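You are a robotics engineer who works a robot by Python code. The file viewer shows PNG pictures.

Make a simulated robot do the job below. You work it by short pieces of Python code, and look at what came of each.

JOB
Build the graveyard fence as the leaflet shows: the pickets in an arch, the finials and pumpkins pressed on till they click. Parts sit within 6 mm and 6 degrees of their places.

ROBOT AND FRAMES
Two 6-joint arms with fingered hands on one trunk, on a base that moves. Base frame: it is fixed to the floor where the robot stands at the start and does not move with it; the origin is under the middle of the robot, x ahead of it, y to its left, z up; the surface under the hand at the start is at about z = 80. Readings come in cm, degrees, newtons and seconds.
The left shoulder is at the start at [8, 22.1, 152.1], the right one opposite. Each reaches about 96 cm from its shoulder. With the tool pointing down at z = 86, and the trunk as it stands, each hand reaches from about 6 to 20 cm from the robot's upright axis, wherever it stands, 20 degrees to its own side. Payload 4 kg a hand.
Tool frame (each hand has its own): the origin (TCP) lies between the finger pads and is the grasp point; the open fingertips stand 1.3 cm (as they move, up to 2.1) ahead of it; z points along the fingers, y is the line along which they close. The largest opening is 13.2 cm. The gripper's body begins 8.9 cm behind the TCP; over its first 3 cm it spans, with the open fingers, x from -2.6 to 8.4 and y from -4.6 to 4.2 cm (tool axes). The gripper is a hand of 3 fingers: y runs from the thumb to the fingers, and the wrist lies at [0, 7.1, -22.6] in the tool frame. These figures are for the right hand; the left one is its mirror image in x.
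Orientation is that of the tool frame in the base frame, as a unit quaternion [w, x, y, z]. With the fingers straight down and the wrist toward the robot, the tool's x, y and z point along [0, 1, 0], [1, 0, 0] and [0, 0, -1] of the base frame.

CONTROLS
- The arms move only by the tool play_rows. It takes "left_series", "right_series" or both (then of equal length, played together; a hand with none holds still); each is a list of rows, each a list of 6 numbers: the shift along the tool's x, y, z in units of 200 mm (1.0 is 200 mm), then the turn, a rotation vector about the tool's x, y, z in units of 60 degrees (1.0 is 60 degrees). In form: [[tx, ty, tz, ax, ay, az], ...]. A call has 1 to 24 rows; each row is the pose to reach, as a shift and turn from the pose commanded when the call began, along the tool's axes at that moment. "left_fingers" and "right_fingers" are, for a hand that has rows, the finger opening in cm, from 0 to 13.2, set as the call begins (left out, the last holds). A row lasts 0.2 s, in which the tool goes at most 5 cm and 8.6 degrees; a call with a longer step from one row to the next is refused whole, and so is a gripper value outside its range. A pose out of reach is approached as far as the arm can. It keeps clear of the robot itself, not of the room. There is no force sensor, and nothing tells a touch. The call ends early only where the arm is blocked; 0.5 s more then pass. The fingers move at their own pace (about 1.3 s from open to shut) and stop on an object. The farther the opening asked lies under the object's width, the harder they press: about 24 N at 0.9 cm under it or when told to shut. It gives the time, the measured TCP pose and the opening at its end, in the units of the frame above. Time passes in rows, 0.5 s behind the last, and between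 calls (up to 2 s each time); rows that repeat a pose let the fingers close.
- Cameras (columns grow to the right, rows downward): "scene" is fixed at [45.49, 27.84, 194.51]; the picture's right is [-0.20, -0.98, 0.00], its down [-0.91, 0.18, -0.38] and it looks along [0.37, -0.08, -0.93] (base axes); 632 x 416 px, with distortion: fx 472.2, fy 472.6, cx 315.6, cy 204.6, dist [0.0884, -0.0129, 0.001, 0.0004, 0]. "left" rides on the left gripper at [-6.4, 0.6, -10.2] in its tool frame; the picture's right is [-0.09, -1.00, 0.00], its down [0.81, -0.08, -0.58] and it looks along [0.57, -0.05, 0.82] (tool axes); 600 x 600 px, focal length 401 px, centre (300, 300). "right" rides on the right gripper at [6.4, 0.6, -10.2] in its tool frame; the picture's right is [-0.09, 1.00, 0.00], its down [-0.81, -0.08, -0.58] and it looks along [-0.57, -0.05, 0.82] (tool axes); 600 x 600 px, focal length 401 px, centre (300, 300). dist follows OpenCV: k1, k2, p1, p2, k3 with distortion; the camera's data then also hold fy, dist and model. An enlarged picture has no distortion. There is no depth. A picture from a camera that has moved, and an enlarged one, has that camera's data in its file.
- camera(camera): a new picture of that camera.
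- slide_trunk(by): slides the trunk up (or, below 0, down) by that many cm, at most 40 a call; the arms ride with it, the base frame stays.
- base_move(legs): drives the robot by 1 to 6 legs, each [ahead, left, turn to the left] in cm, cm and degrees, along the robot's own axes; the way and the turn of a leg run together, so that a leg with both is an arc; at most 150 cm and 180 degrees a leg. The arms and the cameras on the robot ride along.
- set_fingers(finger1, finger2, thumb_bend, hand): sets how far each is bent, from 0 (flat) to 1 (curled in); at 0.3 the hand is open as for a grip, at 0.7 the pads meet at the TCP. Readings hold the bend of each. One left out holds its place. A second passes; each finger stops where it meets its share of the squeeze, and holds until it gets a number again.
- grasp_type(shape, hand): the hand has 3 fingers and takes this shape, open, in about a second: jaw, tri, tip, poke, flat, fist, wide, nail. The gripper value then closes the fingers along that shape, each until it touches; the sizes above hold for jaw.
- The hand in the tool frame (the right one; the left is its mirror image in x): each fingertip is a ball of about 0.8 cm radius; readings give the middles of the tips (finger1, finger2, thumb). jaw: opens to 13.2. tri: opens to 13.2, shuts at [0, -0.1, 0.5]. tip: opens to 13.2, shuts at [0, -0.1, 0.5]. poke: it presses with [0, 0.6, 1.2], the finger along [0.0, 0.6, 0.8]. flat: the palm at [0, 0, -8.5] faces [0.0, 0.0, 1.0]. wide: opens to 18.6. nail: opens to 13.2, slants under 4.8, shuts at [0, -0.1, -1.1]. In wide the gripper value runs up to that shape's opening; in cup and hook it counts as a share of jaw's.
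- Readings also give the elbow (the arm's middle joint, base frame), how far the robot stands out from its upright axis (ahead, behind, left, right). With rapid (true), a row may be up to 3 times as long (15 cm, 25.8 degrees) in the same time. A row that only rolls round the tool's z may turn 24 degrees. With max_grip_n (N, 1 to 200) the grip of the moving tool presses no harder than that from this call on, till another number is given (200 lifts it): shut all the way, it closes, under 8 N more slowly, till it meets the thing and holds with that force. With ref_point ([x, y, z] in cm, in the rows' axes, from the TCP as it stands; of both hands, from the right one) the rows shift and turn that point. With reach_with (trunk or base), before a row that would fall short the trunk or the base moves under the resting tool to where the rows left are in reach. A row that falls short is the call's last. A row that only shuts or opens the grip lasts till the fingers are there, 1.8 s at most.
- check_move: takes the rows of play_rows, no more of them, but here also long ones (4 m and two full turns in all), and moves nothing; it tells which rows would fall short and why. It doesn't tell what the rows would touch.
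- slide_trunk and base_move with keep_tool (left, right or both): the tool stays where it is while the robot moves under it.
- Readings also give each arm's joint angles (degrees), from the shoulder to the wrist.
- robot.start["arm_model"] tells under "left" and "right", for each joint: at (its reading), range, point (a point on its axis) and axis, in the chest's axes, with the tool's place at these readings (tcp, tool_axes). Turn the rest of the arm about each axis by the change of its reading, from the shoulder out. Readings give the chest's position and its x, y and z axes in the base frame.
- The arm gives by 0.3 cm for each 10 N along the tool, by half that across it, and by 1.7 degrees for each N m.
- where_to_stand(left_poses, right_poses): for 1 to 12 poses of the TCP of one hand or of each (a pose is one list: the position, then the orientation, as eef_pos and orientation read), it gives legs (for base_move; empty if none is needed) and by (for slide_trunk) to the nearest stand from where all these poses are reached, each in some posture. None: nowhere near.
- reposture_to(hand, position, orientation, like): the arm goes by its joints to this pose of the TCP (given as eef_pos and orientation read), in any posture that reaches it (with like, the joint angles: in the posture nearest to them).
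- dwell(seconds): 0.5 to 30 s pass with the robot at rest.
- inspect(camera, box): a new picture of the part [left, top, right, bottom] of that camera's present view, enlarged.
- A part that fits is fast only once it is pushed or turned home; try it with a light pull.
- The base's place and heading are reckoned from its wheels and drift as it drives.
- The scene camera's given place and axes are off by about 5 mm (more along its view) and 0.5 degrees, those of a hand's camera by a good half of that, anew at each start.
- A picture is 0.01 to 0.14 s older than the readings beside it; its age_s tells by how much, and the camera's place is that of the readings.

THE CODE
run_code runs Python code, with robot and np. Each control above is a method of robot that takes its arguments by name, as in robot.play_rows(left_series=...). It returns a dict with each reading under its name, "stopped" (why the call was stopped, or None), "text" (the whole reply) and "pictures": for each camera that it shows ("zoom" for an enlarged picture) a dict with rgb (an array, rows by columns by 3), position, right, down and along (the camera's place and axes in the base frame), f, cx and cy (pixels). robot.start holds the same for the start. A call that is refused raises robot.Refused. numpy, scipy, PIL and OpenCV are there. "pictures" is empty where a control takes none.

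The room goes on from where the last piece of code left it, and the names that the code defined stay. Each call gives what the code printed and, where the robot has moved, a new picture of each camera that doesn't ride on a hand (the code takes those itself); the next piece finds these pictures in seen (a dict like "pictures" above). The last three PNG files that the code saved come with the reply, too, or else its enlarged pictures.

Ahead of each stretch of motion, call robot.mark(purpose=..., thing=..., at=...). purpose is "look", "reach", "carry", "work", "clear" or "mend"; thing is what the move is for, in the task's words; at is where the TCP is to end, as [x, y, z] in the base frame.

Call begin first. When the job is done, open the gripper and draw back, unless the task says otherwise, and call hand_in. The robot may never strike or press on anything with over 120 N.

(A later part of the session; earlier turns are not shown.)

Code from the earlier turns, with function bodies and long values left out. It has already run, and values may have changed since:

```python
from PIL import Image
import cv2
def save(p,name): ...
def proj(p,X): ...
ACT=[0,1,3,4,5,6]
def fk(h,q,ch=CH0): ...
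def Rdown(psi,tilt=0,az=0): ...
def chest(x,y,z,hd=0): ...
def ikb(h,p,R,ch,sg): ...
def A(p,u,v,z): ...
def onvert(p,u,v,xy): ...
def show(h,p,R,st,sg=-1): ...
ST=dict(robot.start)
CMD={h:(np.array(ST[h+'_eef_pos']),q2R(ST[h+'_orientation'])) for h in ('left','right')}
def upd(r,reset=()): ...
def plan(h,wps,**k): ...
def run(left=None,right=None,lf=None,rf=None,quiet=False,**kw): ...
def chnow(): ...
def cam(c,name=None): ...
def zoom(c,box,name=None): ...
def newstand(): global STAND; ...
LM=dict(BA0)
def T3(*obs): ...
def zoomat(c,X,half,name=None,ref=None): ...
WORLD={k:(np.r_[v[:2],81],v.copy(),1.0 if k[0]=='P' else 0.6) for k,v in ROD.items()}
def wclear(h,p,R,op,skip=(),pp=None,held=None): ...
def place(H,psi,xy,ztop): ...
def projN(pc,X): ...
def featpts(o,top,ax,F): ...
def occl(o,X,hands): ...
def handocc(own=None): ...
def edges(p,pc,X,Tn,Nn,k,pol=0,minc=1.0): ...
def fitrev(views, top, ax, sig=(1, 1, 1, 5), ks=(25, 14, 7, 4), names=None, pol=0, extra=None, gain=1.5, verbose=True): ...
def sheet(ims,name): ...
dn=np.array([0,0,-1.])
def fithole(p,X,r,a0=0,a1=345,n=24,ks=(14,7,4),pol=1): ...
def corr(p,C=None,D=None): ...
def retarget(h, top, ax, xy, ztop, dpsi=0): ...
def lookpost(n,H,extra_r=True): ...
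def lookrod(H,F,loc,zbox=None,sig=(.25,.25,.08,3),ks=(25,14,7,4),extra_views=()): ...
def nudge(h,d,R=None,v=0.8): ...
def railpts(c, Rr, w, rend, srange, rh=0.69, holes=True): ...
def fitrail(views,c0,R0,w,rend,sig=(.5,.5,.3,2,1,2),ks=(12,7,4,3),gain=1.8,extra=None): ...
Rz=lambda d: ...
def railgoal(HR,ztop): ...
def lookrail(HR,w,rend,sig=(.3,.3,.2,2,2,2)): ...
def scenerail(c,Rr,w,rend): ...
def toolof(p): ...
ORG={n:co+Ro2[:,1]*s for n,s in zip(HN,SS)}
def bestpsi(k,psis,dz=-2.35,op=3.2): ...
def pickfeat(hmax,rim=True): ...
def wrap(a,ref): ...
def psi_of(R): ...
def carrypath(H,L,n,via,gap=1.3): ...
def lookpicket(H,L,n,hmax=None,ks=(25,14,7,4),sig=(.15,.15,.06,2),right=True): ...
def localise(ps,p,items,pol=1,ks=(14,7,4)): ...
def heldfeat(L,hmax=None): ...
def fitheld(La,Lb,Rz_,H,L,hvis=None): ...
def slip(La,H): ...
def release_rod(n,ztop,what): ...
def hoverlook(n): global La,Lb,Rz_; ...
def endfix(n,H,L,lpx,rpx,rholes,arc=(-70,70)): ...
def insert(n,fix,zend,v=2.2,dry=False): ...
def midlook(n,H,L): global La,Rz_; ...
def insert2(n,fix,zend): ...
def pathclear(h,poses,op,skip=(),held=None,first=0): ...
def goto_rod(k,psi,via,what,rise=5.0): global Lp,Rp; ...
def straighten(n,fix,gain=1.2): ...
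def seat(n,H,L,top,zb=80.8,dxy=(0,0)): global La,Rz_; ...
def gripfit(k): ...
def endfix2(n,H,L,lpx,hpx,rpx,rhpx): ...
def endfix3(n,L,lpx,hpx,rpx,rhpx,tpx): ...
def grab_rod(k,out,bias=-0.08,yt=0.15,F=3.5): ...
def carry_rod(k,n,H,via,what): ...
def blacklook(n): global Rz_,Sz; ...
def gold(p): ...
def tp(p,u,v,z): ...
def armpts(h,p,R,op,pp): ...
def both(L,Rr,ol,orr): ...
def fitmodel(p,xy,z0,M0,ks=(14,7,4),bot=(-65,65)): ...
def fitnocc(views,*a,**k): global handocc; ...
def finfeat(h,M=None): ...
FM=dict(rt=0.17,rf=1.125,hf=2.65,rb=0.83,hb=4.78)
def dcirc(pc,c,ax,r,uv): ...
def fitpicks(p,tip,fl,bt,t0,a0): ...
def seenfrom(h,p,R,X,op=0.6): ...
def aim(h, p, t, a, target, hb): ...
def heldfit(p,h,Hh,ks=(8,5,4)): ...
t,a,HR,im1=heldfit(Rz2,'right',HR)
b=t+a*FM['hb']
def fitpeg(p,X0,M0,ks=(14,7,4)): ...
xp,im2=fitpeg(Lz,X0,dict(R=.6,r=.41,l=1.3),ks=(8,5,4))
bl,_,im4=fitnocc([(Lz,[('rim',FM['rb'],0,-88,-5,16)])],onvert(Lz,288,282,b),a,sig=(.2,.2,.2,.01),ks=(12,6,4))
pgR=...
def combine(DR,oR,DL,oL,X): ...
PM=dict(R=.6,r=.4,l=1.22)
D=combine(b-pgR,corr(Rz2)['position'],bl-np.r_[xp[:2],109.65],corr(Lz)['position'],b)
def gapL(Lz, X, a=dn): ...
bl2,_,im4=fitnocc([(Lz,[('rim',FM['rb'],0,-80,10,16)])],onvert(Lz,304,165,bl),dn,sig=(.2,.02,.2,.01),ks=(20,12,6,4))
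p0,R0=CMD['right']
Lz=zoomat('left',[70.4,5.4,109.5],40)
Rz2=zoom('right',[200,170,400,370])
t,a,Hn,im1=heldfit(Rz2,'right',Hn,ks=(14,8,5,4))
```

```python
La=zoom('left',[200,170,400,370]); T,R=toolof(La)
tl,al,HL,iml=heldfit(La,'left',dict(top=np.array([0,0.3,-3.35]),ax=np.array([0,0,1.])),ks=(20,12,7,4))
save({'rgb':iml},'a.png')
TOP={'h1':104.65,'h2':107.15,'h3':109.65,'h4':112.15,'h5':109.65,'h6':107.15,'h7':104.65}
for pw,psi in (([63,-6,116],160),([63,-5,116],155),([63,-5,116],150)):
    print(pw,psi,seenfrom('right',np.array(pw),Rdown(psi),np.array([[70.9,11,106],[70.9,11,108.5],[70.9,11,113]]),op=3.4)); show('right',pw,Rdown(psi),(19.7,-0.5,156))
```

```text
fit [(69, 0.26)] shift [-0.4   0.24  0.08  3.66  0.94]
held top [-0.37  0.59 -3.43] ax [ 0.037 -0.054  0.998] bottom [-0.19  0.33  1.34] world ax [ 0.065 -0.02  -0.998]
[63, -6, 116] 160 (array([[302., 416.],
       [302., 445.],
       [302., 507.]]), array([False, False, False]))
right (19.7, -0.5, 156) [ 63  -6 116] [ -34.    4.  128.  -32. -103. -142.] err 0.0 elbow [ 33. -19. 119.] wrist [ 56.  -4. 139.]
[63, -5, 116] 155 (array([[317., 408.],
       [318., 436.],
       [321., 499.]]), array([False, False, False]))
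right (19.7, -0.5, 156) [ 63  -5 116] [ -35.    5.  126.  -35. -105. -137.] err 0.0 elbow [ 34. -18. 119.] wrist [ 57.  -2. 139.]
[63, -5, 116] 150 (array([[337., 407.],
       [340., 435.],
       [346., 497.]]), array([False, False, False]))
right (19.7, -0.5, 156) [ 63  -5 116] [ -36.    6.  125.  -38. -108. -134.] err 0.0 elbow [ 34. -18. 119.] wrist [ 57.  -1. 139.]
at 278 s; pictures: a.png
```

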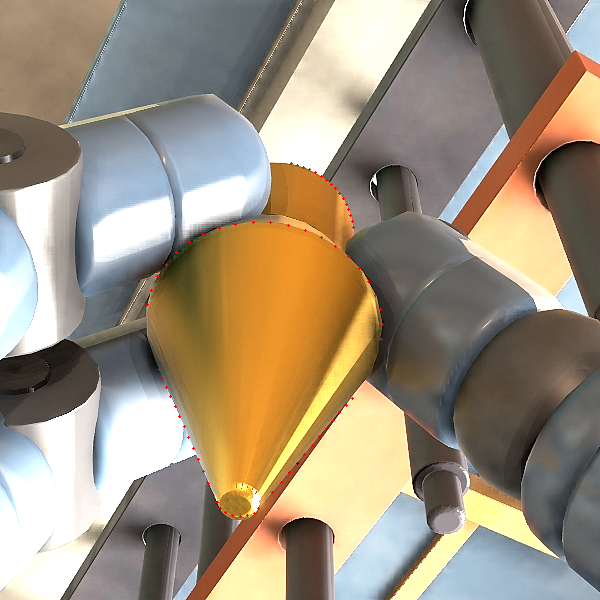

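```python
FM=dict(rt=0.173,rf=1.142,hf=2.69,rb=0.843,hb=4.85)
tl,al,HL,iml=heldfit(La,'left',dict(top=HL['top']+[0.1,0,0.13],ax=HL['ax']))
p0,R0=CMD['right']
run(right=plan('right',[(p0-[0,0,1.35],R0)],v=0.5),rf=0,max_grip_n=24)
Rz2=zoom('right',[200,170,400,370]); t,a,Hn,im1=heldfit(Rz2,'right',Hn,ks=(14,8,5,4))
def addfin(n): WORLD['fin'+n]=(np.r_[ORG[n][:2],TOP[n]],np.r_[ORG[n][:2],TOP[n]+2.7],1.0)
robot.mark(purpose='clear',thing='finial',at=[63,-6,116])
run(right=[(p0-[0,0,0.9],R0),(p0-[0,0,0.5],R0)],rf=3.6,quiet=True); addfin('h5')
p0,R0=CMD['right']
Rp=plan('right',[(p0+[0,0,7],R0,1.5),(np.array([63,-6,116.5]),Rdown(160))],v=3.6,v0=(1.5,3))
pathclear('right',Rp,3.6,first=3)
pl,Rl=place(HL,-168,ORG['h6'],TOP['h6']+1.5+FM['hb']); print(pl)
Lp=[CMD['left']]*4+plan('left',[(pl+[-1,3,1.5],Rl,2),(pl,Rl)],v=3,v1=(1.0,1))
pathclear('left',Lp,1,held=(HL['top'],HL['top']+HL['ax']*4.0,0.85)); both(Lp,Rp,1,3.6)
save({'rgb':im1},'a.png')
```

```text
fit [(68, 0.31)] shift [-0.    0.01  0.02  0.02  0.03]
held top [-0.28  0.59 -3.33] ax [ 0.038 -0.055  0.998] bottom [-0.09  0.33  1.51] world ax [ 0.065 -0.021 -0.998]
right t 279.1 pos [ 70.873   5.622 109.374] err [0.17 0.16 0.36] [-0.38 -0.2  -0.07] open 0.43 q [ -39.   17.   98.  -30.  -88. -138.] chest z 156.16
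fit [(63, 0.27)] shift [-0.02  0.12  0.04  0.24  0.17]
held top [ 0.24  0.39 -3.73] ax [-0.037 -0.019  0.999] bottom [0.06 0.3  1.11] world ax [ 0.004  0.003 -1.   ]
right 9 rows; maxerr 0.0 min [ -38.    4.   98.  -31. -103. -143.] max [ -32.   20.  128.  -29.  -89. -139.] maxstep 6.0
  clearance 1.83 ('finh5', 3) start 0.83
[ 71.311  10.915 110.138]
left 12 rows; maxerr 0.0 min [ -19.   -5.  111.  -20.  -89. -163.] max [  -1.    8.  130.  -13.  -87. -155.] maxstep 4.0
  clearance 1.35 ('pkh6', 11) start 
left 12 rows; maxerr 0.0 min [ -19.   -5.  111.  -20.  -89. -163.] max [  -1.    8.  130.  -13.  -87. -155.] maxstep 4.0
right 12 rows; maxerr 0.0 min [ -38.    4.   98.  -31. -103. -143.] max [ -32.   20.  128.  -29.  -89. -139.] maxstep 6.0
arm-arm 5.7 at 1 of 12
at 280 s; pictures: scene, a.png
```

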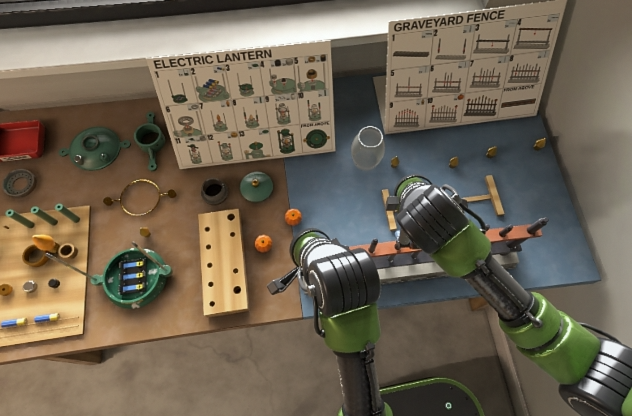

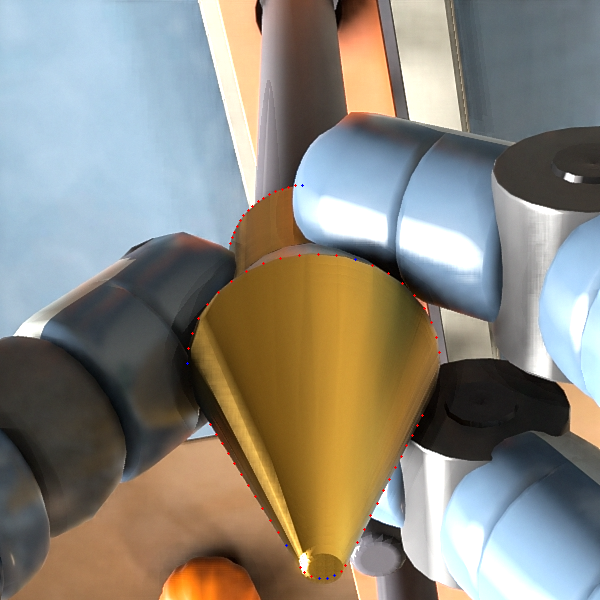

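```python
def rebias(h,d): CMD[h]=(CMD[h][0]+np.array(d),CMD[h][1])
rebias('left',[0.04,0.08,-0.25]); rebias('right',[0.1,0.1,-0.06])
p0,R0=CMD['right']
Rp=plan('right',[(p0+[0,0,7],R0,1.5),(np.array([63,-6,116.5]),Rdown(160))],v=3.6,v0=(1.5,3))
Lp=[CMD['left']]*4+plan('left',[(pl+[-1,3,1.5],Rl,2),(pl,Rl)],v=3,v1=(1.0,1))
robot.mark(purpose='carry',thing='finial',at=[float(v) for v in pl])
run(left=Lp,right=Rp)
Rf=cam('right'); Rz=zoomat('right',np.r_[ORG['h6'][:2],108.5],55,ref=Rf); La=zoom('left',[200,150,400,350]); tl,al,HL,iml=heldfit(La,'left',HL)
sheet([Rf['rgb'],Rz['rgb'],iml],'a.png')
```

```text
left t 283.9 pos [ 71.228  10.884 110.164] err [-0.08 -0.03  0.03] [-0.13 -0.03 -0.03] open 0.74 q [ -19.    7.  113.  -20.  -88. -155.] chest z 155.96
right t 283.9 pos [ 62.937  -6.065 116.574] err [-0.06 -0.06  0.07] [-0.16  0.03 -0.26] open 3.63 q [ -33.    4.  128.  -32. -104. -143.] chest z 155.96
fit [(70, 0.28)] shift [ 0.06 -0.05 -0.02 -1.08 -0.45]
held top [-0.22  0.54 -3.32] ax [ 0.026 -0.038  0.999] bottom [-0.09  0.36  1.53] world ax [-0.019  0.006 -1.   ]
at 284 s; pictures: scene, a.png
```

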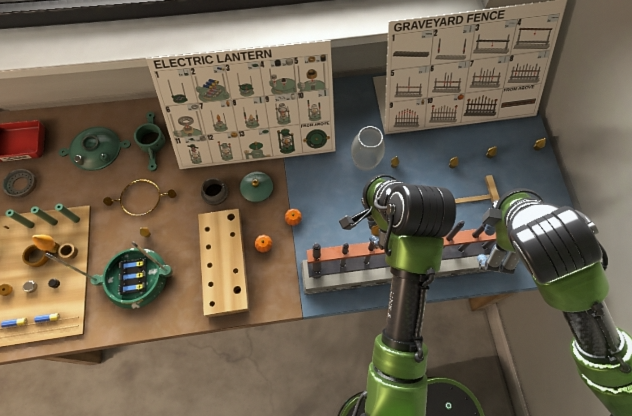

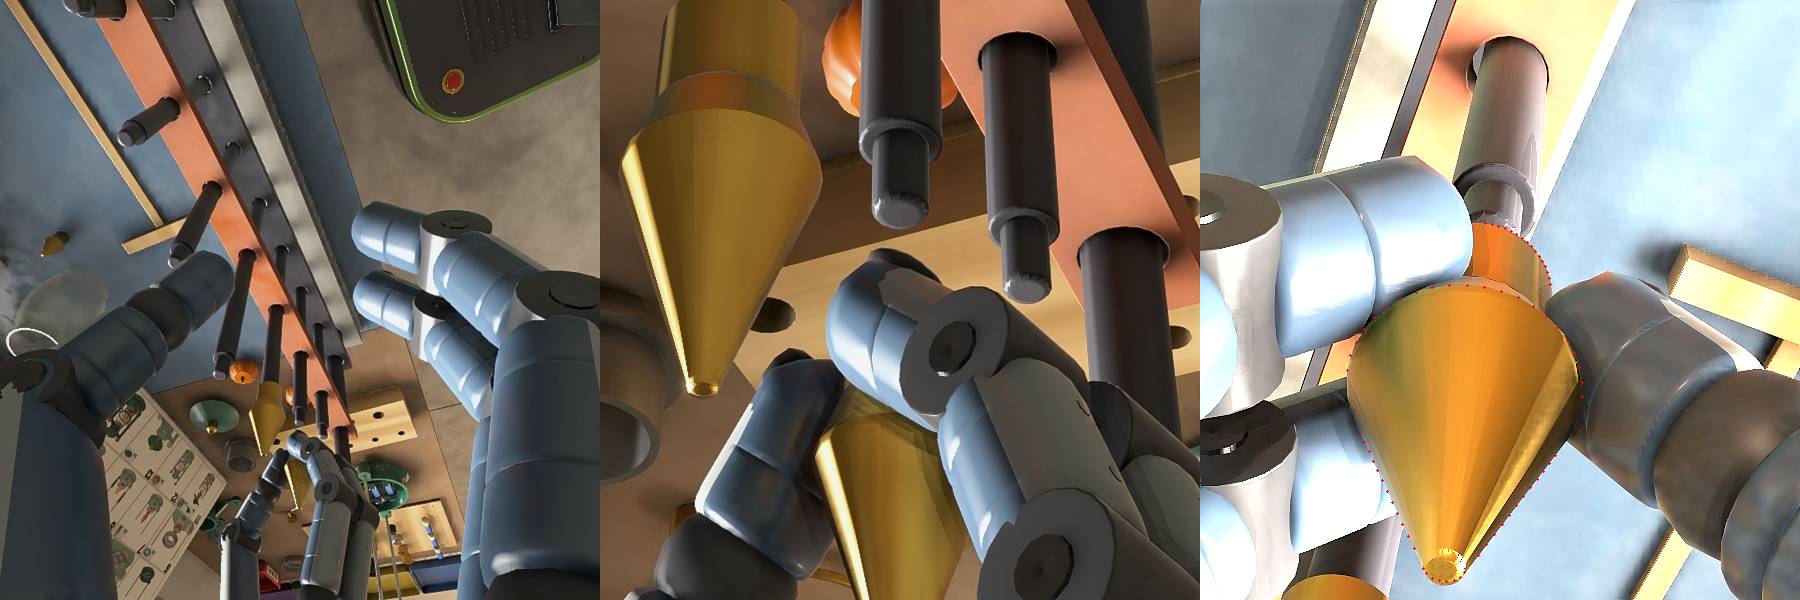

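```python
def pegown(p,h,n,uv=None,ks=(10,6,4),ztop=None):
    z=TOP[n] if ztop is None else ztop
    X0=np.r_[ORG[n][:2],z] if uv is None else A(p,*uv,z-PM['l'])+[0,0,PM['l']]
    rg=(-100,15) if h=='right' else (-15,100)
    pg,_,im=fitnocc([(p,[('rim',PM['R'],PM['l'],rg[0],rg[1],24)])],X0,dn,sig=(.3,.3,.01,.1),ks=ks); return pg,im[0]
pg,im1=pegown(La,'left','h6',(294,199)); b=tl+al*FM['hb']; print('peg',pg,'bottom',b,'D',b-pg,'T',toolof(La)[0]-CMD['left'][0])
xp,im2=fitpeg(Rz,A(Rz,301,212,TOP['h6']),PM,ks=(8,5,4)); print(xp)
Rz['shift']=np.r_[pg[:2]-xp[:2],0]
t2,a2,im3=fitnocc([(Rz,[('rim',FM['rf'],FM['hf'],45,100,8)]),(La,finfeat('left'))],tl,al,sig=(.3,.3,.3,3),ks=(8,5,4))
U=projN(corr(Rz),featpts(corr(Rz)['position'],tl,al,[('rim',FM['rf'],FM['hf'],-100,100,24),('cone',.19,.1,FM['rf'],FM['hf'],12),('rim',FM['rb'],FM['hb'],-90,90,16)])[0])
for u in U: cv2.circle(im2,(int(u[0]),int(u[1])),1,(0,255,0),-1)
sheet([im1,im2],'a.png')
```

```text
fit [(24, 0.26)] shift [-0.05 -0.11  0.   -0.    0.  ]
peg [ 70.816  11.047 107.15 ] bottom [ 70.814  11.067 108.581] D [-0.002  0.02   1.431] T [-0.037  0.102 -0.055]
[70.882 10.936  0.593  0.391  1.208]
fit [(8, 1.53), (70, 0.31)] shift [ 0.   -0.01 -0.01 -0.04 -0.08]
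at 284 s; pictures: a.png
```

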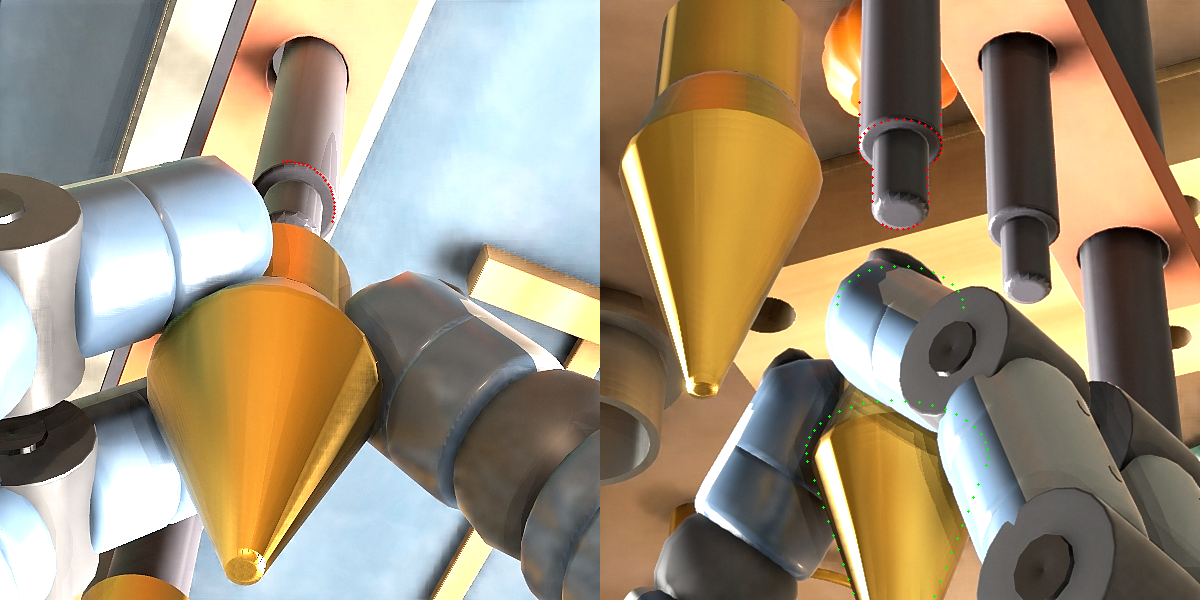

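```python
def onpeg(h,Hh,t,a,b,pg,p,depth=0.55):
    # upright the part, centre it and lower it 'depth' over the peg
    p1,R1=aim(h,p,t,a,pg+[0,0,min(0.6,(b-pg)[2])],FM['hb']); p2=p1-[0,0,min(0.6,(b-pg)[2])+depth]
    run(**{h:plan(h,[(p1,R1,0.3),(p2,R1)],v=0.7,w=1.5)})
    q=zoom(h,[200,150,400,350]); t,a,Hn,im=heldfit(q,h,Hh); sl=(Hn['top']+Hn['ax']*FM['hb'])-(Hh['top']+Hh['ax']*FM['hb']); print('slip',sl.round(2))
    return Hn,sl,im
def press(h,Hh,over=0.8,rest=0.67):
    p0,R0=CMD[h]; robot.mark(purpose='work',thing='finial',at=[float(v) for v in p0-[0,0,rest]])
    run(**{h:plan(h,[(p0-[0,0,rest+over],R0)],v=0.5),h[0]+'f':0},max_grip_n=24)
    q=zoom(h,[200,150,400,350]); t,a,Hn,im=heldfit(q,h,Hh,ks=(16,8,5,4)); print('pressed: bottom',(t+a*FM['hb']).round(2)); return Hn,im
def pull(h,Hh,up=1.55):
    p0,R0=CMD[h]; run(**{h:plan(h,[(p0+[0,0,up],R0)],v=0.6)},max_grip_n=14)
    q=zoom(h,[200,150,400,350]); t,a,Hn,im=heldfit(q,h,Hh,ks=(16,8,5,4)); print('pulled: bottom',(t+a*FM['hb']).round(2)); return Hn,im
HL,sl,im1=onpeg('left',HL,tl,al,b,pg,La)
ims=[im1]
if abs(sl[2])<0.12:
    HL,im2=press('left',HL); Rz=zoomat('right',np.r_[ORG['h6'][:2],107.5],45)
    HL,im3=pull('left',HL); Rz3=zoomat('right',np.r_[ORG['h6'][:2],107.5],45)
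    ims+=[im2,im3]; sheet([Rz['rgb'],Rz3['rgb']],'b.png')
sheet(ims,'a.png')
```

```text
left t 285.2 pos [ 71.268  10.894 108.354] err [-0.02 -0.01  0.19] [0.   0.07 0.03] open 0.74 q [ -19.    6.  111.  -20.  -84. -153.] chest z 155.96
fit [(70, 0.28)] shift [-0.01 -0.02 -0.    0.09 -0.42]
held top [-0.2   0.55 -3.31] ax [ 0.019 -0.041  0.999] bottom [-0.1   0.35  1.53] world ax [ 0.002  0.008 -1.   ]
slip [-0.01 -0.    0.  ]
left t 286.6 pos [ 71.249  10.804 107.124] err [-0.04 -0.1   0.43] [-0.23 -0.04  0.04] open 0.9 q [ -19.    5.  110.  -20.  -82. -152.] chest z 156.04
fit [(62, 0.29)] shift [-0.09  0.14  0.01 -0.36  3.54]
held top [-0.35  0.61 -3.32] ax [ 0.078 -0.022  0.997] bottom [0.03 0.5  1.51] world ax [-0.005 -0.055 -0.998]
pressed: bottom [ 70.54  10.81 105.85]
left t 288.0 pos [ 71.248  10.894 108.344] err [-0.04 -0.01  0.1 ] [ 0.    0.07 -0.04] open 0.78 q [ -19.    6.  111.  -20.  -84. -153.] chest z 156.05
fit [(63, 0.31)] shift [-0.1  -0.1   0.16  0.76 -2.5 ]
held top [-0.28  0.73 -3.48] ax [ 0.038 -0.044  0.998] bottom [-0.09  0.52  1.36] world ax [ 0.009 -0.008 -1.   ]
pulled: bottom [ 70.77  10.99 107.01]
at 288 s; pictures: scene, b.png, a.png
```

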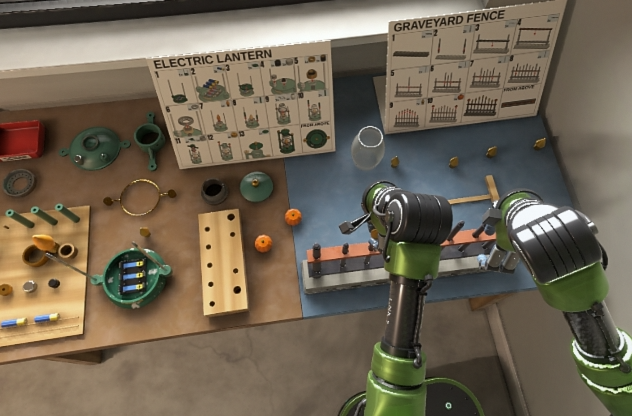

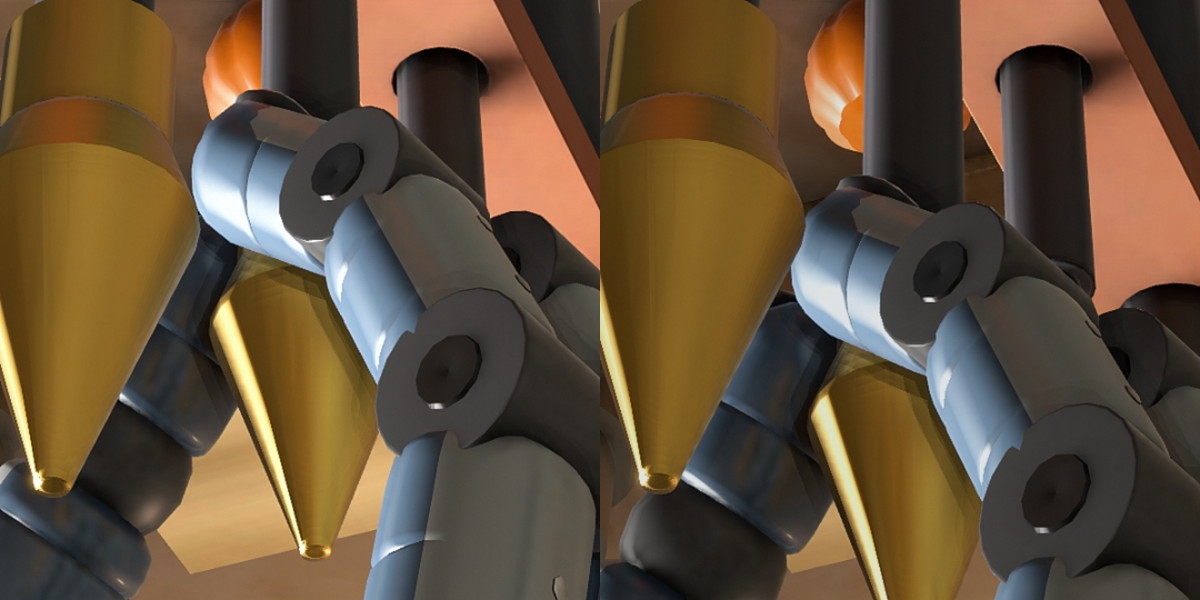

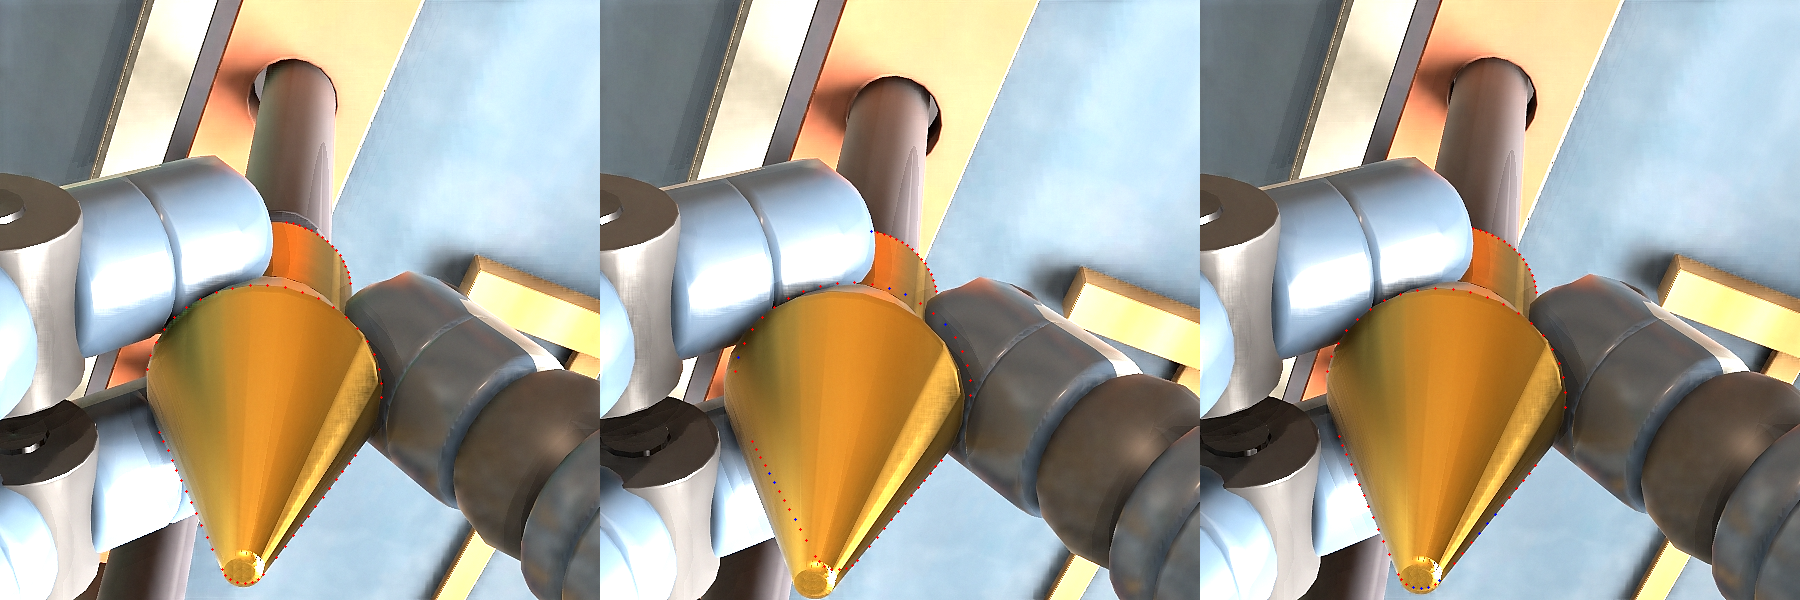

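```python
def setback(h,n,down,what='finial',op=3.6):
    p0,R0=CMD[h]; run(**{h:plan(h,[(p0-[0,0,down],R0)],v=0.6)},quiet=True)
    robot.mark(purpose='clear',thing=what,at=[float(v) for v in CMD[h][0]+[0,0,7]])
    run(**{h:[CMD[h]],h[0]+'f':op})
    if what=='finial': addfin(n)
setback('left','h6',1.15)
def evalpose(h,p,R,st,op=3.6,skip=()):
    ch=chest(*st); q,e=ikb(h,p,R,ch,-1); pp=fk(h,q,ch)[2]; c=wclear(h,np.array(p,float),R,op,skip,pp); return q[ACT].round(0),round(e,1),round(c[0],1),c[1]
for st in ((34,0,152),(36,0,152),(36,0,156),(38,0,154),(38,0,158)):
    print(st)
    for nm,psi in (('F4',155),('F5',150),('F6',130),('F7',90),('F7',70)):
        print('  ',nm,psi,*evalpose('right',np.r_[LM[nm][:2],81.7],Rdown(psi),st,skip=(nm,)))
    for nm,psi in (('h4',176),('h3',170),('h2',165),('h1',160)):
        print('  ',nm,psi,*evalpose('right',np.r_[ORG[nm][:2],TOP[nm]+3],Rdown(psi),st,skip=('pk'+nm,)))
    for nm,p,psi in (('F2',[90.9,62,81.7],-120),('h7',[71.3,16.5,108],-165),('pk1',[82.1,33.7,82],-130),('pk2',[87.5,25.3,82],-140),('hL',[71.7,22.5,110],-155),('hR',[68.5,-22.4,110],170)):
        print('  L',nm,psi,*evalpose('left',p,Rdown(psi),st,skip=(nm,'pk'+nm)))
```

```text
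left t 290.7 pos [ 71.268  10.854 107.164] err [-0.02 -0.05  0.07] [ 0.    0.07 -0.04] open 3.69 q [ -19.    5.  110.  -20.  -82. -152.] chest z 156.05
(34, 0, 152)
   F4 155 [ -23.   35.   27.  -45.  -42. -103.] 0.0 1.1 glass
   F5 150 [  -8.   17.   57.  -33.  -46. -125.] 0.0 2.1 postR
   F6 130 [   3.   21.   51.  -38.  -49. -113.] 0.0 2.5 postR
   F7 90 [ 15.  43.  12. -49. -55. -75.] 0.2 -0.2 wall
   F7 70 [ 15.  44.  12. -44. -65. -62.] 1.5 -0.1 wall
   h4 176 [ -47.    2.  136.  -32. -108. -147.] 0.0 3.7 finh5
   h3 170 [ -41.   -6.  139.  -31. -104. -145.] 0.0 3.3 pkh4
   h2 165 [ -32.  -14.  141.  -28.  -97. -144.] 0.0 3.0 pkh3
   h1 160 [ -22.  -20.  142.  -25.  -90. -146.] 0.0 2.8 pkh2
  L F2 -120 [  37.   43.   12.  -43.  -21. -121.] 1.6 17.1 rackE
  L h7 -165 [ -18.  -17.  140.  -21.  -88. -153.] 0.0 2.2 finh6
  L pk1 -130 [  10.   -1.   81.  -32.  -52. -126.] 0.0 0.0 postL
  L pk2 -140 [  -2.    5.   73.  -33.  -52. -123.] 0.0 -2.3 postL
  L hL -155 [  -6.  -15.  142.  -20.  -92. -156.] 0.0 2.9 postL
  L hR 170 [ -66.   20.  102.  -32.  -95. -135.] 0.0 2.9 postR
(36, 0, 152)
   F4 155 [ -24.   29.   39.  -42.  -47. -107.] 0.0 1.1 glass
   F5 150 [  -8.   13.   63.  -33.  -47. -125.] 0.0 1.6 postR
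   F6 130 [   3.   17.   57.  -37.  -51. -115.] 0.0 1.7 postR
   F7 90 [ 15.  32.  33. -45. -62. -84.] 0.0 -0.2 wall
   F7 70 [ 15.  43.  12. -44. -66. -62.] 0.5 -0.1 wall
   h4 176 [ -50.    0.  138.  -33. -109. -146.] 0.0 3.7 finh5
   h3 170 [ -44.   -8.  142.  -32. -105. -143.] 0.0 3.3 pkh4
   h2 165 [ -35.  -16.  144.  -30.  -98. -142.] 0.0 3.0 pkh3
   h1 160 [ -24.  -23.  144.  -26.  -89. -143.] 0.0 2.8 pkh2
  L F2 -120 [  38.   43.   12.  -41.  -21. -124.] 0.6 17.1 rackE
  L h7 -165 [ -20.  -20.  142.  -22.  -88. -151.] 0.0 2.2 finh6
  L pk1 -130 [  10.   -4.   84.  -32.  -51. -127.] 0.0 -0.1 postL
  L pk2 -140 [  -2.    2.   77.  -33.  -52. -124.] 0.0 -2.4 postL
  L hL -155 [  -7.  -19.  145.  -20.  -91. -155.] 0.0 2.9 postL
  L hR 170 [ -68.   19.  103.  -33.  -97. -134.] 0.0 2.9 postR
(36, 0, 156)
   F4 155 [-24.  39.  12. -57. -35. -88.] 0.7 1.1 glass
   F5 150 [  -8.   17.   50.  -38.  -40. -118.] 0.0 4.2 postR
   F6 130 [   3.   21.   43.  -43.  -43. -106.] 0.0 4.4 F5
   F7 90 [ 15.  39.  12. -52. -50. -71.] 1.2 -0.2 wall
   F7 70 [ 15.  40.  12. -46. -60. -59.] 2.5 -0.1 wall
   h4 176 [ -50.   -4.  135.  -32. -102. -141.] 0.0 3.7 finh5
   h3 170 [ -44.  -12.  138.  -31.  -97. -138.] 0.0 3.3 pkh4
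   h2 165 [ -35.  -20.  139.  -30.  -91. -138.] 0.0 3.0 pkh3
   h1 160 [ -24.  -26.  139.  -27.  -82. -140.] 0.0 2.8 pkh2
  L F2 -120 [  38.   40.   12.  -52.  -16. -112.] 3.0 17.1 rackE
  L h7 -165 [ -20.  -23.  137.  -22.  -80. -148.] 0.0 2.2 finh6
  L pk1 -130 [  10.   -2.   74.  -35.  -45. -121.] 0.0 0.1 postL
  L pk2 -140 [  -2.    5.   67.  -37.  -46. -118.] 0.0 -1.4 postL
  L hL -155 [  -7.  -22.  140.  -20.  -83. -152.] 0.0 2.9 postL
  L hR 170 [ -68.   16.   99.  -33.  -91. -130.] 0.0 2.9 postR
(38, 0, 154)
   F4 155 [ -25.   27.   38.  -44.  -46. -104.] 0.0 1.1 glass
   F5 150 [  -9.   11.   62.  -34.  -45. -123.] 0.0 2.3 postR
   F6 130 [   3.   15.   57.  -39.  -49. -113.] 0.0 2.6 postR
   F7 90 [ 16.  30.  33. -46. -60. -83.] 0.0 -0.2 wall
   F7 70 [ 16.  41.  12. -45. -64. -61.] 0.4 -0.1 wall
   h4 176 [ -53.   -4.  138.  -34. -107. -141.] 0.0 3.7 finh5
   h3 170 [ -47.  -13.  142.  -33. -102. -138.] 0.0 3.3 pkh4
   h2 165 [ -38.  -21.  143.  -31.  -95. -137.] 0.0 3.0 pkh3
   h1 160 [ -26.  -28.  143.  -28.  -85. -139.] 0.0 2.8 pkh2
  L F2 -120 [  39.   41.   12.  -44.  -19. -122.] 0.8 17.1 rackE
  L h7 -165 [ -22.  -25.  142.  -23.  -84. -147.] 0.0 2.2 finh6
  L pk1 -130 [  11.   -6.   82.  -33.  -48. -125.] 0.0 -0.0 postL
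  L pk2 -140 [  -2.    0.   76.  -34.  -50. -121.] 0.0 -2.0 postL
  L hL -155 [  -8.  -24.  145.  -20.  -86. -152.] 0.0 2.9 postL
  L hR 170 [ -70.   16.  103.  -34.  -96. -130.] 0.0 2.9 postR
(38, 0, 158)
   F4 155 [-25.  37.  12. -59. -34. -83.] 0.9 1.1 glass
   F5 150 [  -9.   15.   49.  -41.  -38. -114.] 0.0 5.1 postR
   F6 130 [   3.   20.   42.  -46.  -41. -103.] 0.0 4.4 F5
   F7 90 [ 16.  37.  12. -54. -48. -69.] 1.3 -0.2 wall
   F7 70 [ 16.  38.  12. -47. -58. -57.] 2.5 -0.1 wall
   h4 176 [ -53.   -8.  135.  -33. -100. -137.] 0.0 3.7 finh5
   h3 170 [ -47.  -16.  137.  -33.  -95. -134.] 0.0 3.3 pkh4
   h2 165 [ -38.  -24.  138.  -31.  -88. -133.] 0.0 3.0 pkh3
   h1 160 [ -26.  -30.  137.  -28.  -79. -135.] 0.0 2.8 pkh2
  L F2 -120 [  40.   38.   12.  -57.  -14. -108.] 3.2 17.1 rackE
  L h7 -165 [ -22.  -27.  136.  -23.  -76. -144.] 0.0 2.2 finh6
  L pk1 -130 [  11.   -3.   72.  -37.  -42. -119.] 0.0 0.2 postL
  L pk2 -140 [  -2.    3.   65.  -39.  -43. -115.] 0.0 -0.9 postL
  L hL -155 [  -8.  -27.  140.  -21.  -78. -149.] 0.0 2.9 postL
  L hR 170 [ -70.   14.   99.  -34.  -90. -127.] 0.0 2.9 postR
at 291 s; pictures: scene
```

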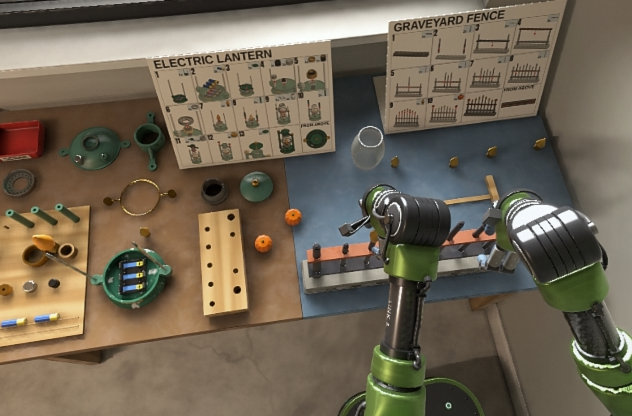

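```python
def gp(xy,R,z=81.25): return np.r_[xy[:2],z]-R@[0,0.25,0.5]
WORLD['rodA']=(np.array([78,57,84.]),np.array([78,57,100.]),1.0); WORLD['rodB']=(np.array([80,72,84.]),np.array([80,72,100.]),1.0)
for st in ((37,2,156),(38,2,156),(38,3,156)):
    print(st)
    for nm,R in (('F4',Rdown(155,5,55)),('F5',Rdown(150)),('F5',Rdown(110)),('F6',Rdown(130)),('F6',Rdown(100)),('F7',Rdown(120,5,-70)),('F7',Rdown(115,7,-70))):
        print('  ',nm,round(psi_of(R)),*evalpose('right',gp(LM[nm],R),R,st,op=3.4,skip=(nm,)))
    for nm,psi in (('h4',176),('h1',160)):
        print('  ',nm,psi,*evalpose('right',np.r_[ORG[nm][:2],TOP[nm]+3],Rdown(psi),st,skip=('pk'+nm,)))
    for nm,p,R in (('F2',[90.9,62,81.7],Rdown(-125,6,40)),('h7',[71.3,16.5,108],Rdown(-170)),('pk1',[82.1,33.7,82],Rdown(-150)),('pk1',[82.1,33.7,82],Rdown(-20)),('pk2',[87.5,25.3,82],Rdown(-90)),('pk2',[87.5,25.3,82],Rdown(-50)),('hL',[71.7,22.5,110],Rdown(-20)),('hR',[68.5,-22.4,110],Rdown(-30))):
        print('  L',nm,round(psi_of(R)),*evalpose('left',p,R,st,op=3.4 if nm in('F2','h7') else 5.5,skip=(nm,'pk'+nm)))
Sz=zoom('scene',[70,150,330,330],'a.png')
```

```text
(37, 2, 156)
   F4 155 [ -21.   27.   34.  -46.  -36. -100.] 0.0 2.0 glass
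   F5 150 [  -6.   14.   54.  -36.  -40. -122.] 0.0 4.3 postR
   F5 110 [ -9.  24.  40. -45. -63. -80.] 0.0 4.0 F6
   F6 130 [   6.   20.   46.  -42.  -42. -110.] 0.0 4.6 F5
   F6 100 [  4.  29.  31. -47. -59. -79.] 0.0 4.4 F5
   F7 120 [  18.   27.   32.  -54.  -36. -100.] 0.0 0.9 wall
   F7 115 [ 17.  28.  30. -59. -40. -91.] 0.0 0.8 wall
   h4 176 [ -49.   -7.  138.  -32. -102. -142.] 0.0 3.7 finh5
   h1 160 [ -19.  -29.  140.  -24.  -79. -143.] 0.0 2.8 pkh2
  L F2 -125 [ 38.  38.  12. -69. -12. -99.] 0.7 2.2 rodA
  L h7 -170 [ -25.  -24.  138.  -22.  -80. -148.] 0.0 2.5 finh6
  L pk1 -150 [  11.   -6.   79.  -21.  -36. -148.] 0.0 1.5 rackE
  L pk1 -20 [   9.   16.   51.  -19. -103.  -28.] 0.0 2.7 rackE
  L pk2 -90 [ -8.  13.  56. -40. -79. -70.] 0.0 1.6 postL
  L pk2 -50 [ -5.  23.  41. -27. -94. -40.] 0.0 2.4 pk1
  L hL -20 [  -2.  -29.  137.  -12. -115.  -25.] 11.9 3.5 postL
  L hR -30 [ -60.   24.   81.   27. -115.   48.] 9.7 3.4 postR
(38, 2, 156)
   F4 155 [ -21.   24.   39.  -44.  -38. -102.] 0.0 2.0 glass
   F5 150 [  -6.   12.   56.  -36.  -40. -122.] 0.0 4.0 postR
   F5 110 [ -9.  21.  44. -45. -64. -81.] 0.0 4.0 F6
   F6 130 [   6.   18.   49.  -41.  -43. -111.] 0.0 4.6 postR
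   F6 100 [  4.  25.  37. -46. -60. -81.] 0.0 4.4 F5
   F7 120 [  19.   24.   38.  -52.  -37. -103.] 0.0 0.9 wall
   F7 115 [ 17.  24.  36. -57. -41. -94.] 0.0 0.8 wall
   h4 176 [ -50.   -8.  139.  -32. -102. -141.] 0.0 3.7 finh5
   h1 160 [ -20.  -31.  141.  -25.  -79. -142.] 0.0 2.8 pkh2
  L F2 -125 [  38.   37.   12.  -67.  -12. -100.] 0.2 2.2 rodA
  L h7 -170 [ -26.  -25.  139.  -22.  -80. -147.] 0.0 2.5 finh6
  L pk1 -150 [  11.   -7.   80.  -20.  -36. -149.] 0.0 1.5 rackE
  L pk1 -20 [  10.   14.   54.  -19. -104.  -28.] 0.0 2.7 rackE
  L pk2 -90 [ -8.  11.  58. -40. -80. -71.] 0.0 1.4 postL
  L pk2 -50 [ -5.  20.  45. -27. -96. -40.] 0.0 2.4 pk1
  L hL -20 [  -2.  -30.  138.  -12. -115.  -25.] 11.8 3.5 postL
  L hR -30 [ -61.   22.   83.   28. -115.   49.] 9.7 3.4 postR
(38, 3, 156)
   F4 155 [ -20.   23.   40.  -43.  -37. -104.] 0.0 2.0 glass
   F5 150 [  -4.   12.   57.  -35.  -40. -124.] 0.0 4.0 pkh2
   F5 110 [ -8.  21.  44. -45. -63. -82.] 0.0 4.0 F6
   F6 130 [   7.   18.   49.  -40.  -42. -113.] 0.0 4.6 postR
   F6 100 [  5.  25.  36. -46. -60. -81.] 0.0 4.4 F5
   F7 120 [  20.   25.   36.  -52.  -36. -103.] 0.0 0.9 wall
   F7 115 [ 19.  25.  34. -58. -39. -94.] 0.0 0.8 wall
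   h4 176 [ -49.  -10.  140.  -32. -102. -142.] 0.0 3.7 finh5
   h1 160 [ -17.  -32.  142.  -23.  -77. -144.] 0.0 2.8 pkh2
  L F2 -125 [  37.   33.   21.  -52.  -15. -115.] 0.0 2.2 rodA
  L h7 -170 [ -28.  -24.  138.  -24.  -81. -145.] 0.0 2.5 finh6
  L pk1 -150 [  10.   -8.   80.  -22.  -37. -146.] 0.0 1.5 rackE
  L pk1 -20 [   8.   14.   55.  -18. -104.  -27.] 0.0 2.7 rackE
  L pk2 -90 [ -9.  12.  58. -40. -80. -70.] 0.0 1.3 postL
  L pk2 -50 [ -6.  21.  45. -26. -96. -39.] 0.0 2.4 pk1
  L hL -20 [  -5.  -30.  138.  -10. -115.  -22.] 11.9 3.5 postL
  L hR -30 [ -62.   26.   78.   28. -115.   49.] 9.4 3.4 postR
at 291 s; pictures: a.png
```

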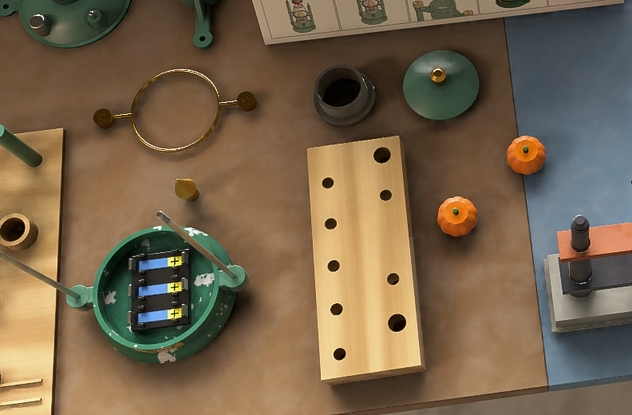

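```python
Sz2=zoom('scene',[40,200,200,305]); Rf=cam('right')
u=[proj(corr(Rf),x) for x in ([78,57,84],[78,57,100],[80,72,100])]; print(u)
Rz4=zoom('right',[330,430,480,580])
sheet([Sz2['rgb'],Rz4['rgb'],Rf['rgb']],'a.png')
```

```text
[array([373.076, 473.938]), array([388.568, 570.47 ]), array([405.194, 605.834])]
at 291 s; pictures: a.png
```

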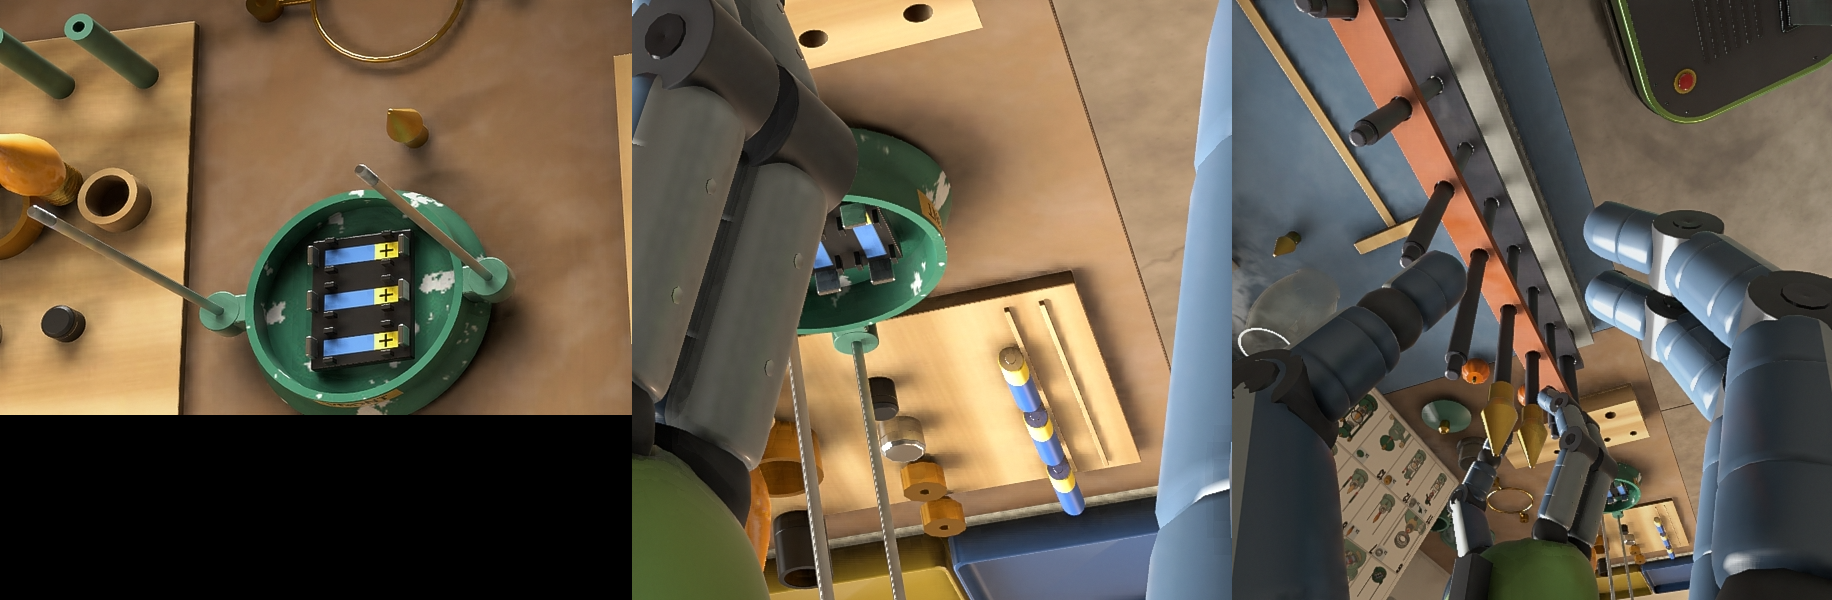

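```python
bB,e=T3((Sz2,220,309),(Rz4,224,339)); print('foot B',bB,e)
bA=A(Sz2,486,277,bB[2]); print('foot A',bA)
tA=onvert(Sz2,360,170,bA); tB=onvert(Sz2,33,211,bB); print('tops',tA,tB)
print([proj(corr(Rz4),x) for x in (bA,np.r_[bA[:2],100],tA)])
```

```text
foot B [81.01  73.47  83.425] [0.05, 0.05]
foot A [79.818 57.649 83.425]
tops [ 79.867  57.592 104.924] [ 80.949  73.518 105.021]
[array([138.918, 180.944]), array([195.076, 576.99 ]), array([214.972, 729.65 ])]
at 291 s; pictures: none, as the robot has not moved
```

```python
WORLD['rodA']=(np.array([79.8,57.6,84.]),np.array([79.8,57.6,105.]),0.6); WORLD['rodB']=(np.array([81,73.5,84.]),np.array([81,73.5,105.]),0.6)
p0,R0=CMD['left']
Lp=plan('left',[(p0+[0,0,7.5],R0,2),(np.array([65,30,115.5]),Rdown(-145))],v=3.8,v0=(1.5,3))
e,c=pathclear('left',Lp,3.6,first=3); assert e<0.1 and c>0.7
robot.mark(purpose='clear',thing='finial',at=[65,30,115.5])
run(left=Lp)
robot.mark(purpose='reach',thing='finial',at=[80.3,-5.5,116.5])
r=upd(robot.base_move(legs=[[17.3,0.5,0]])); print(r['stopped'],r['text'][:600]); newstand()
Lf=cam('left'); Rf=cam('right'); sheet([Lf['rgb'],Rf['rgb']],'a.png'); print(CMD['left'][0],CMD['right'][0],chnow()[0])
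```

```text
left 11 rows; maxerr 0.0 min [ -19.    0.  109.  -20.  -95. -159.] max [   7.    9.  130.  -18.  -83. -153.] maxstep 5.0
  clearance 1.33 ('finh6', 3) start 0.62
left t 294.1 pos [ 64.829  30.044 115.534] err [-0.17  0.04  0.03] [-0.26  0.   -0.17] open 3.64 q [   7.   -1.  132.  -17.  -94. -159.] chest z 155.97
None t: 296.5
left_eef_pos: [82.14, 29.93, 115.63]
left_orientation: [0.002, 0.885, -0.465, 0.002]
left_opening: 3.64
left_shape: jaw
left_bend: [0.59, 0.59, 0.59]
left_fingertips: [[-1.22, 2.54, 0.46], [1.24, 2.58, 0.55], [-0.05, -2.63, 0.44]]
left_joint angles: [7.3, -0.7, 0.0, 132.1, -17.2, -94.5, -159.4]
left_elbow: [48.04, 22.51, 118.25]
right_eef_pos: [79.97, -6.23, 116.48]
right_orientation: [0.0, -0.57, 0.822, -0.004]
right_opening: 3.63
right_shape: jaw
right_bend: [0.59, 0.59, 0.59]
right_fingertips: [[1.18, 2.59, 0.49], [-1.22, 2.59, 0.5], [0.0, -2.69, 0.38]]
right_joint angles: [-33.3, 
[ 82.057  30.554 115.644] [ 80.055  -5.615 116.494] [ 36.836   0.524 156.104]
at 297 s; pictures: scene, a.png
```

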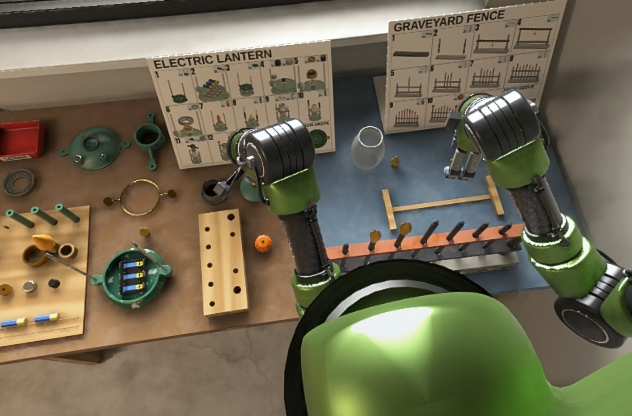

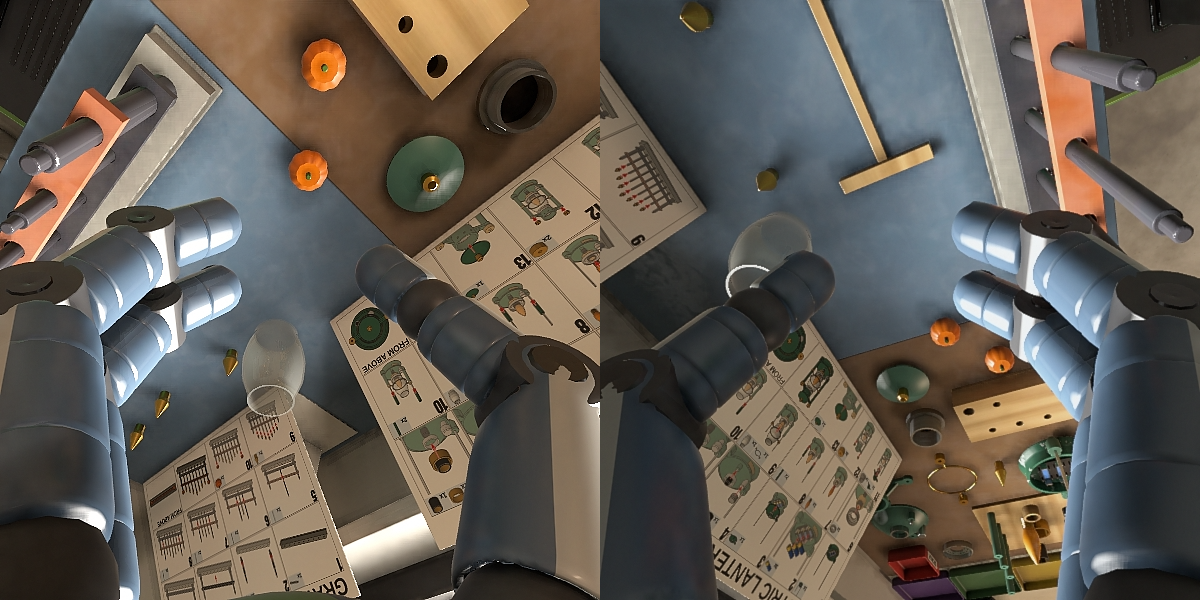

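```python
Z={}
items=[('left','pk1'),('left','pk2'),('left','knob'),('left','rFR'),('left','cFL'),('left','F4'),('right','F4'),('right','F5'),('right','pk2'),('right','knob')]
tiles=[]
for c,nm in items:
    p=zoomat(c,LM[nm],30,ref=Lf if c=='left' else Rf); Z[c,nm]=p; im=np.clip(p['rgb']*1.3,0,255).astype(np.uint8); u=proj(corr(p),LM[nm]); cv2.drawMarker(im,(int(u[0]),int(u[1])),(255,0,0),cv2.MARKER_CROSS,14,2); tiles.append(cv2.resize(im,(300,300),interpolation=cv2.INTER_AREA))
Image.fromarray(np.vstack([np.hstack(tiles[:5]),np.hstack(tiles[5:])])).save('a.png')
Gl=zoomat('left',[100.5,2.8,86],70,ref=Lf); Gs=zoomat('scene',[100.5,2.8,86],35); sheet([Gl['rgb'],Gs['rgb']],'b.png')
```

```text
at 297 s; pictures: a.png, b.png
```

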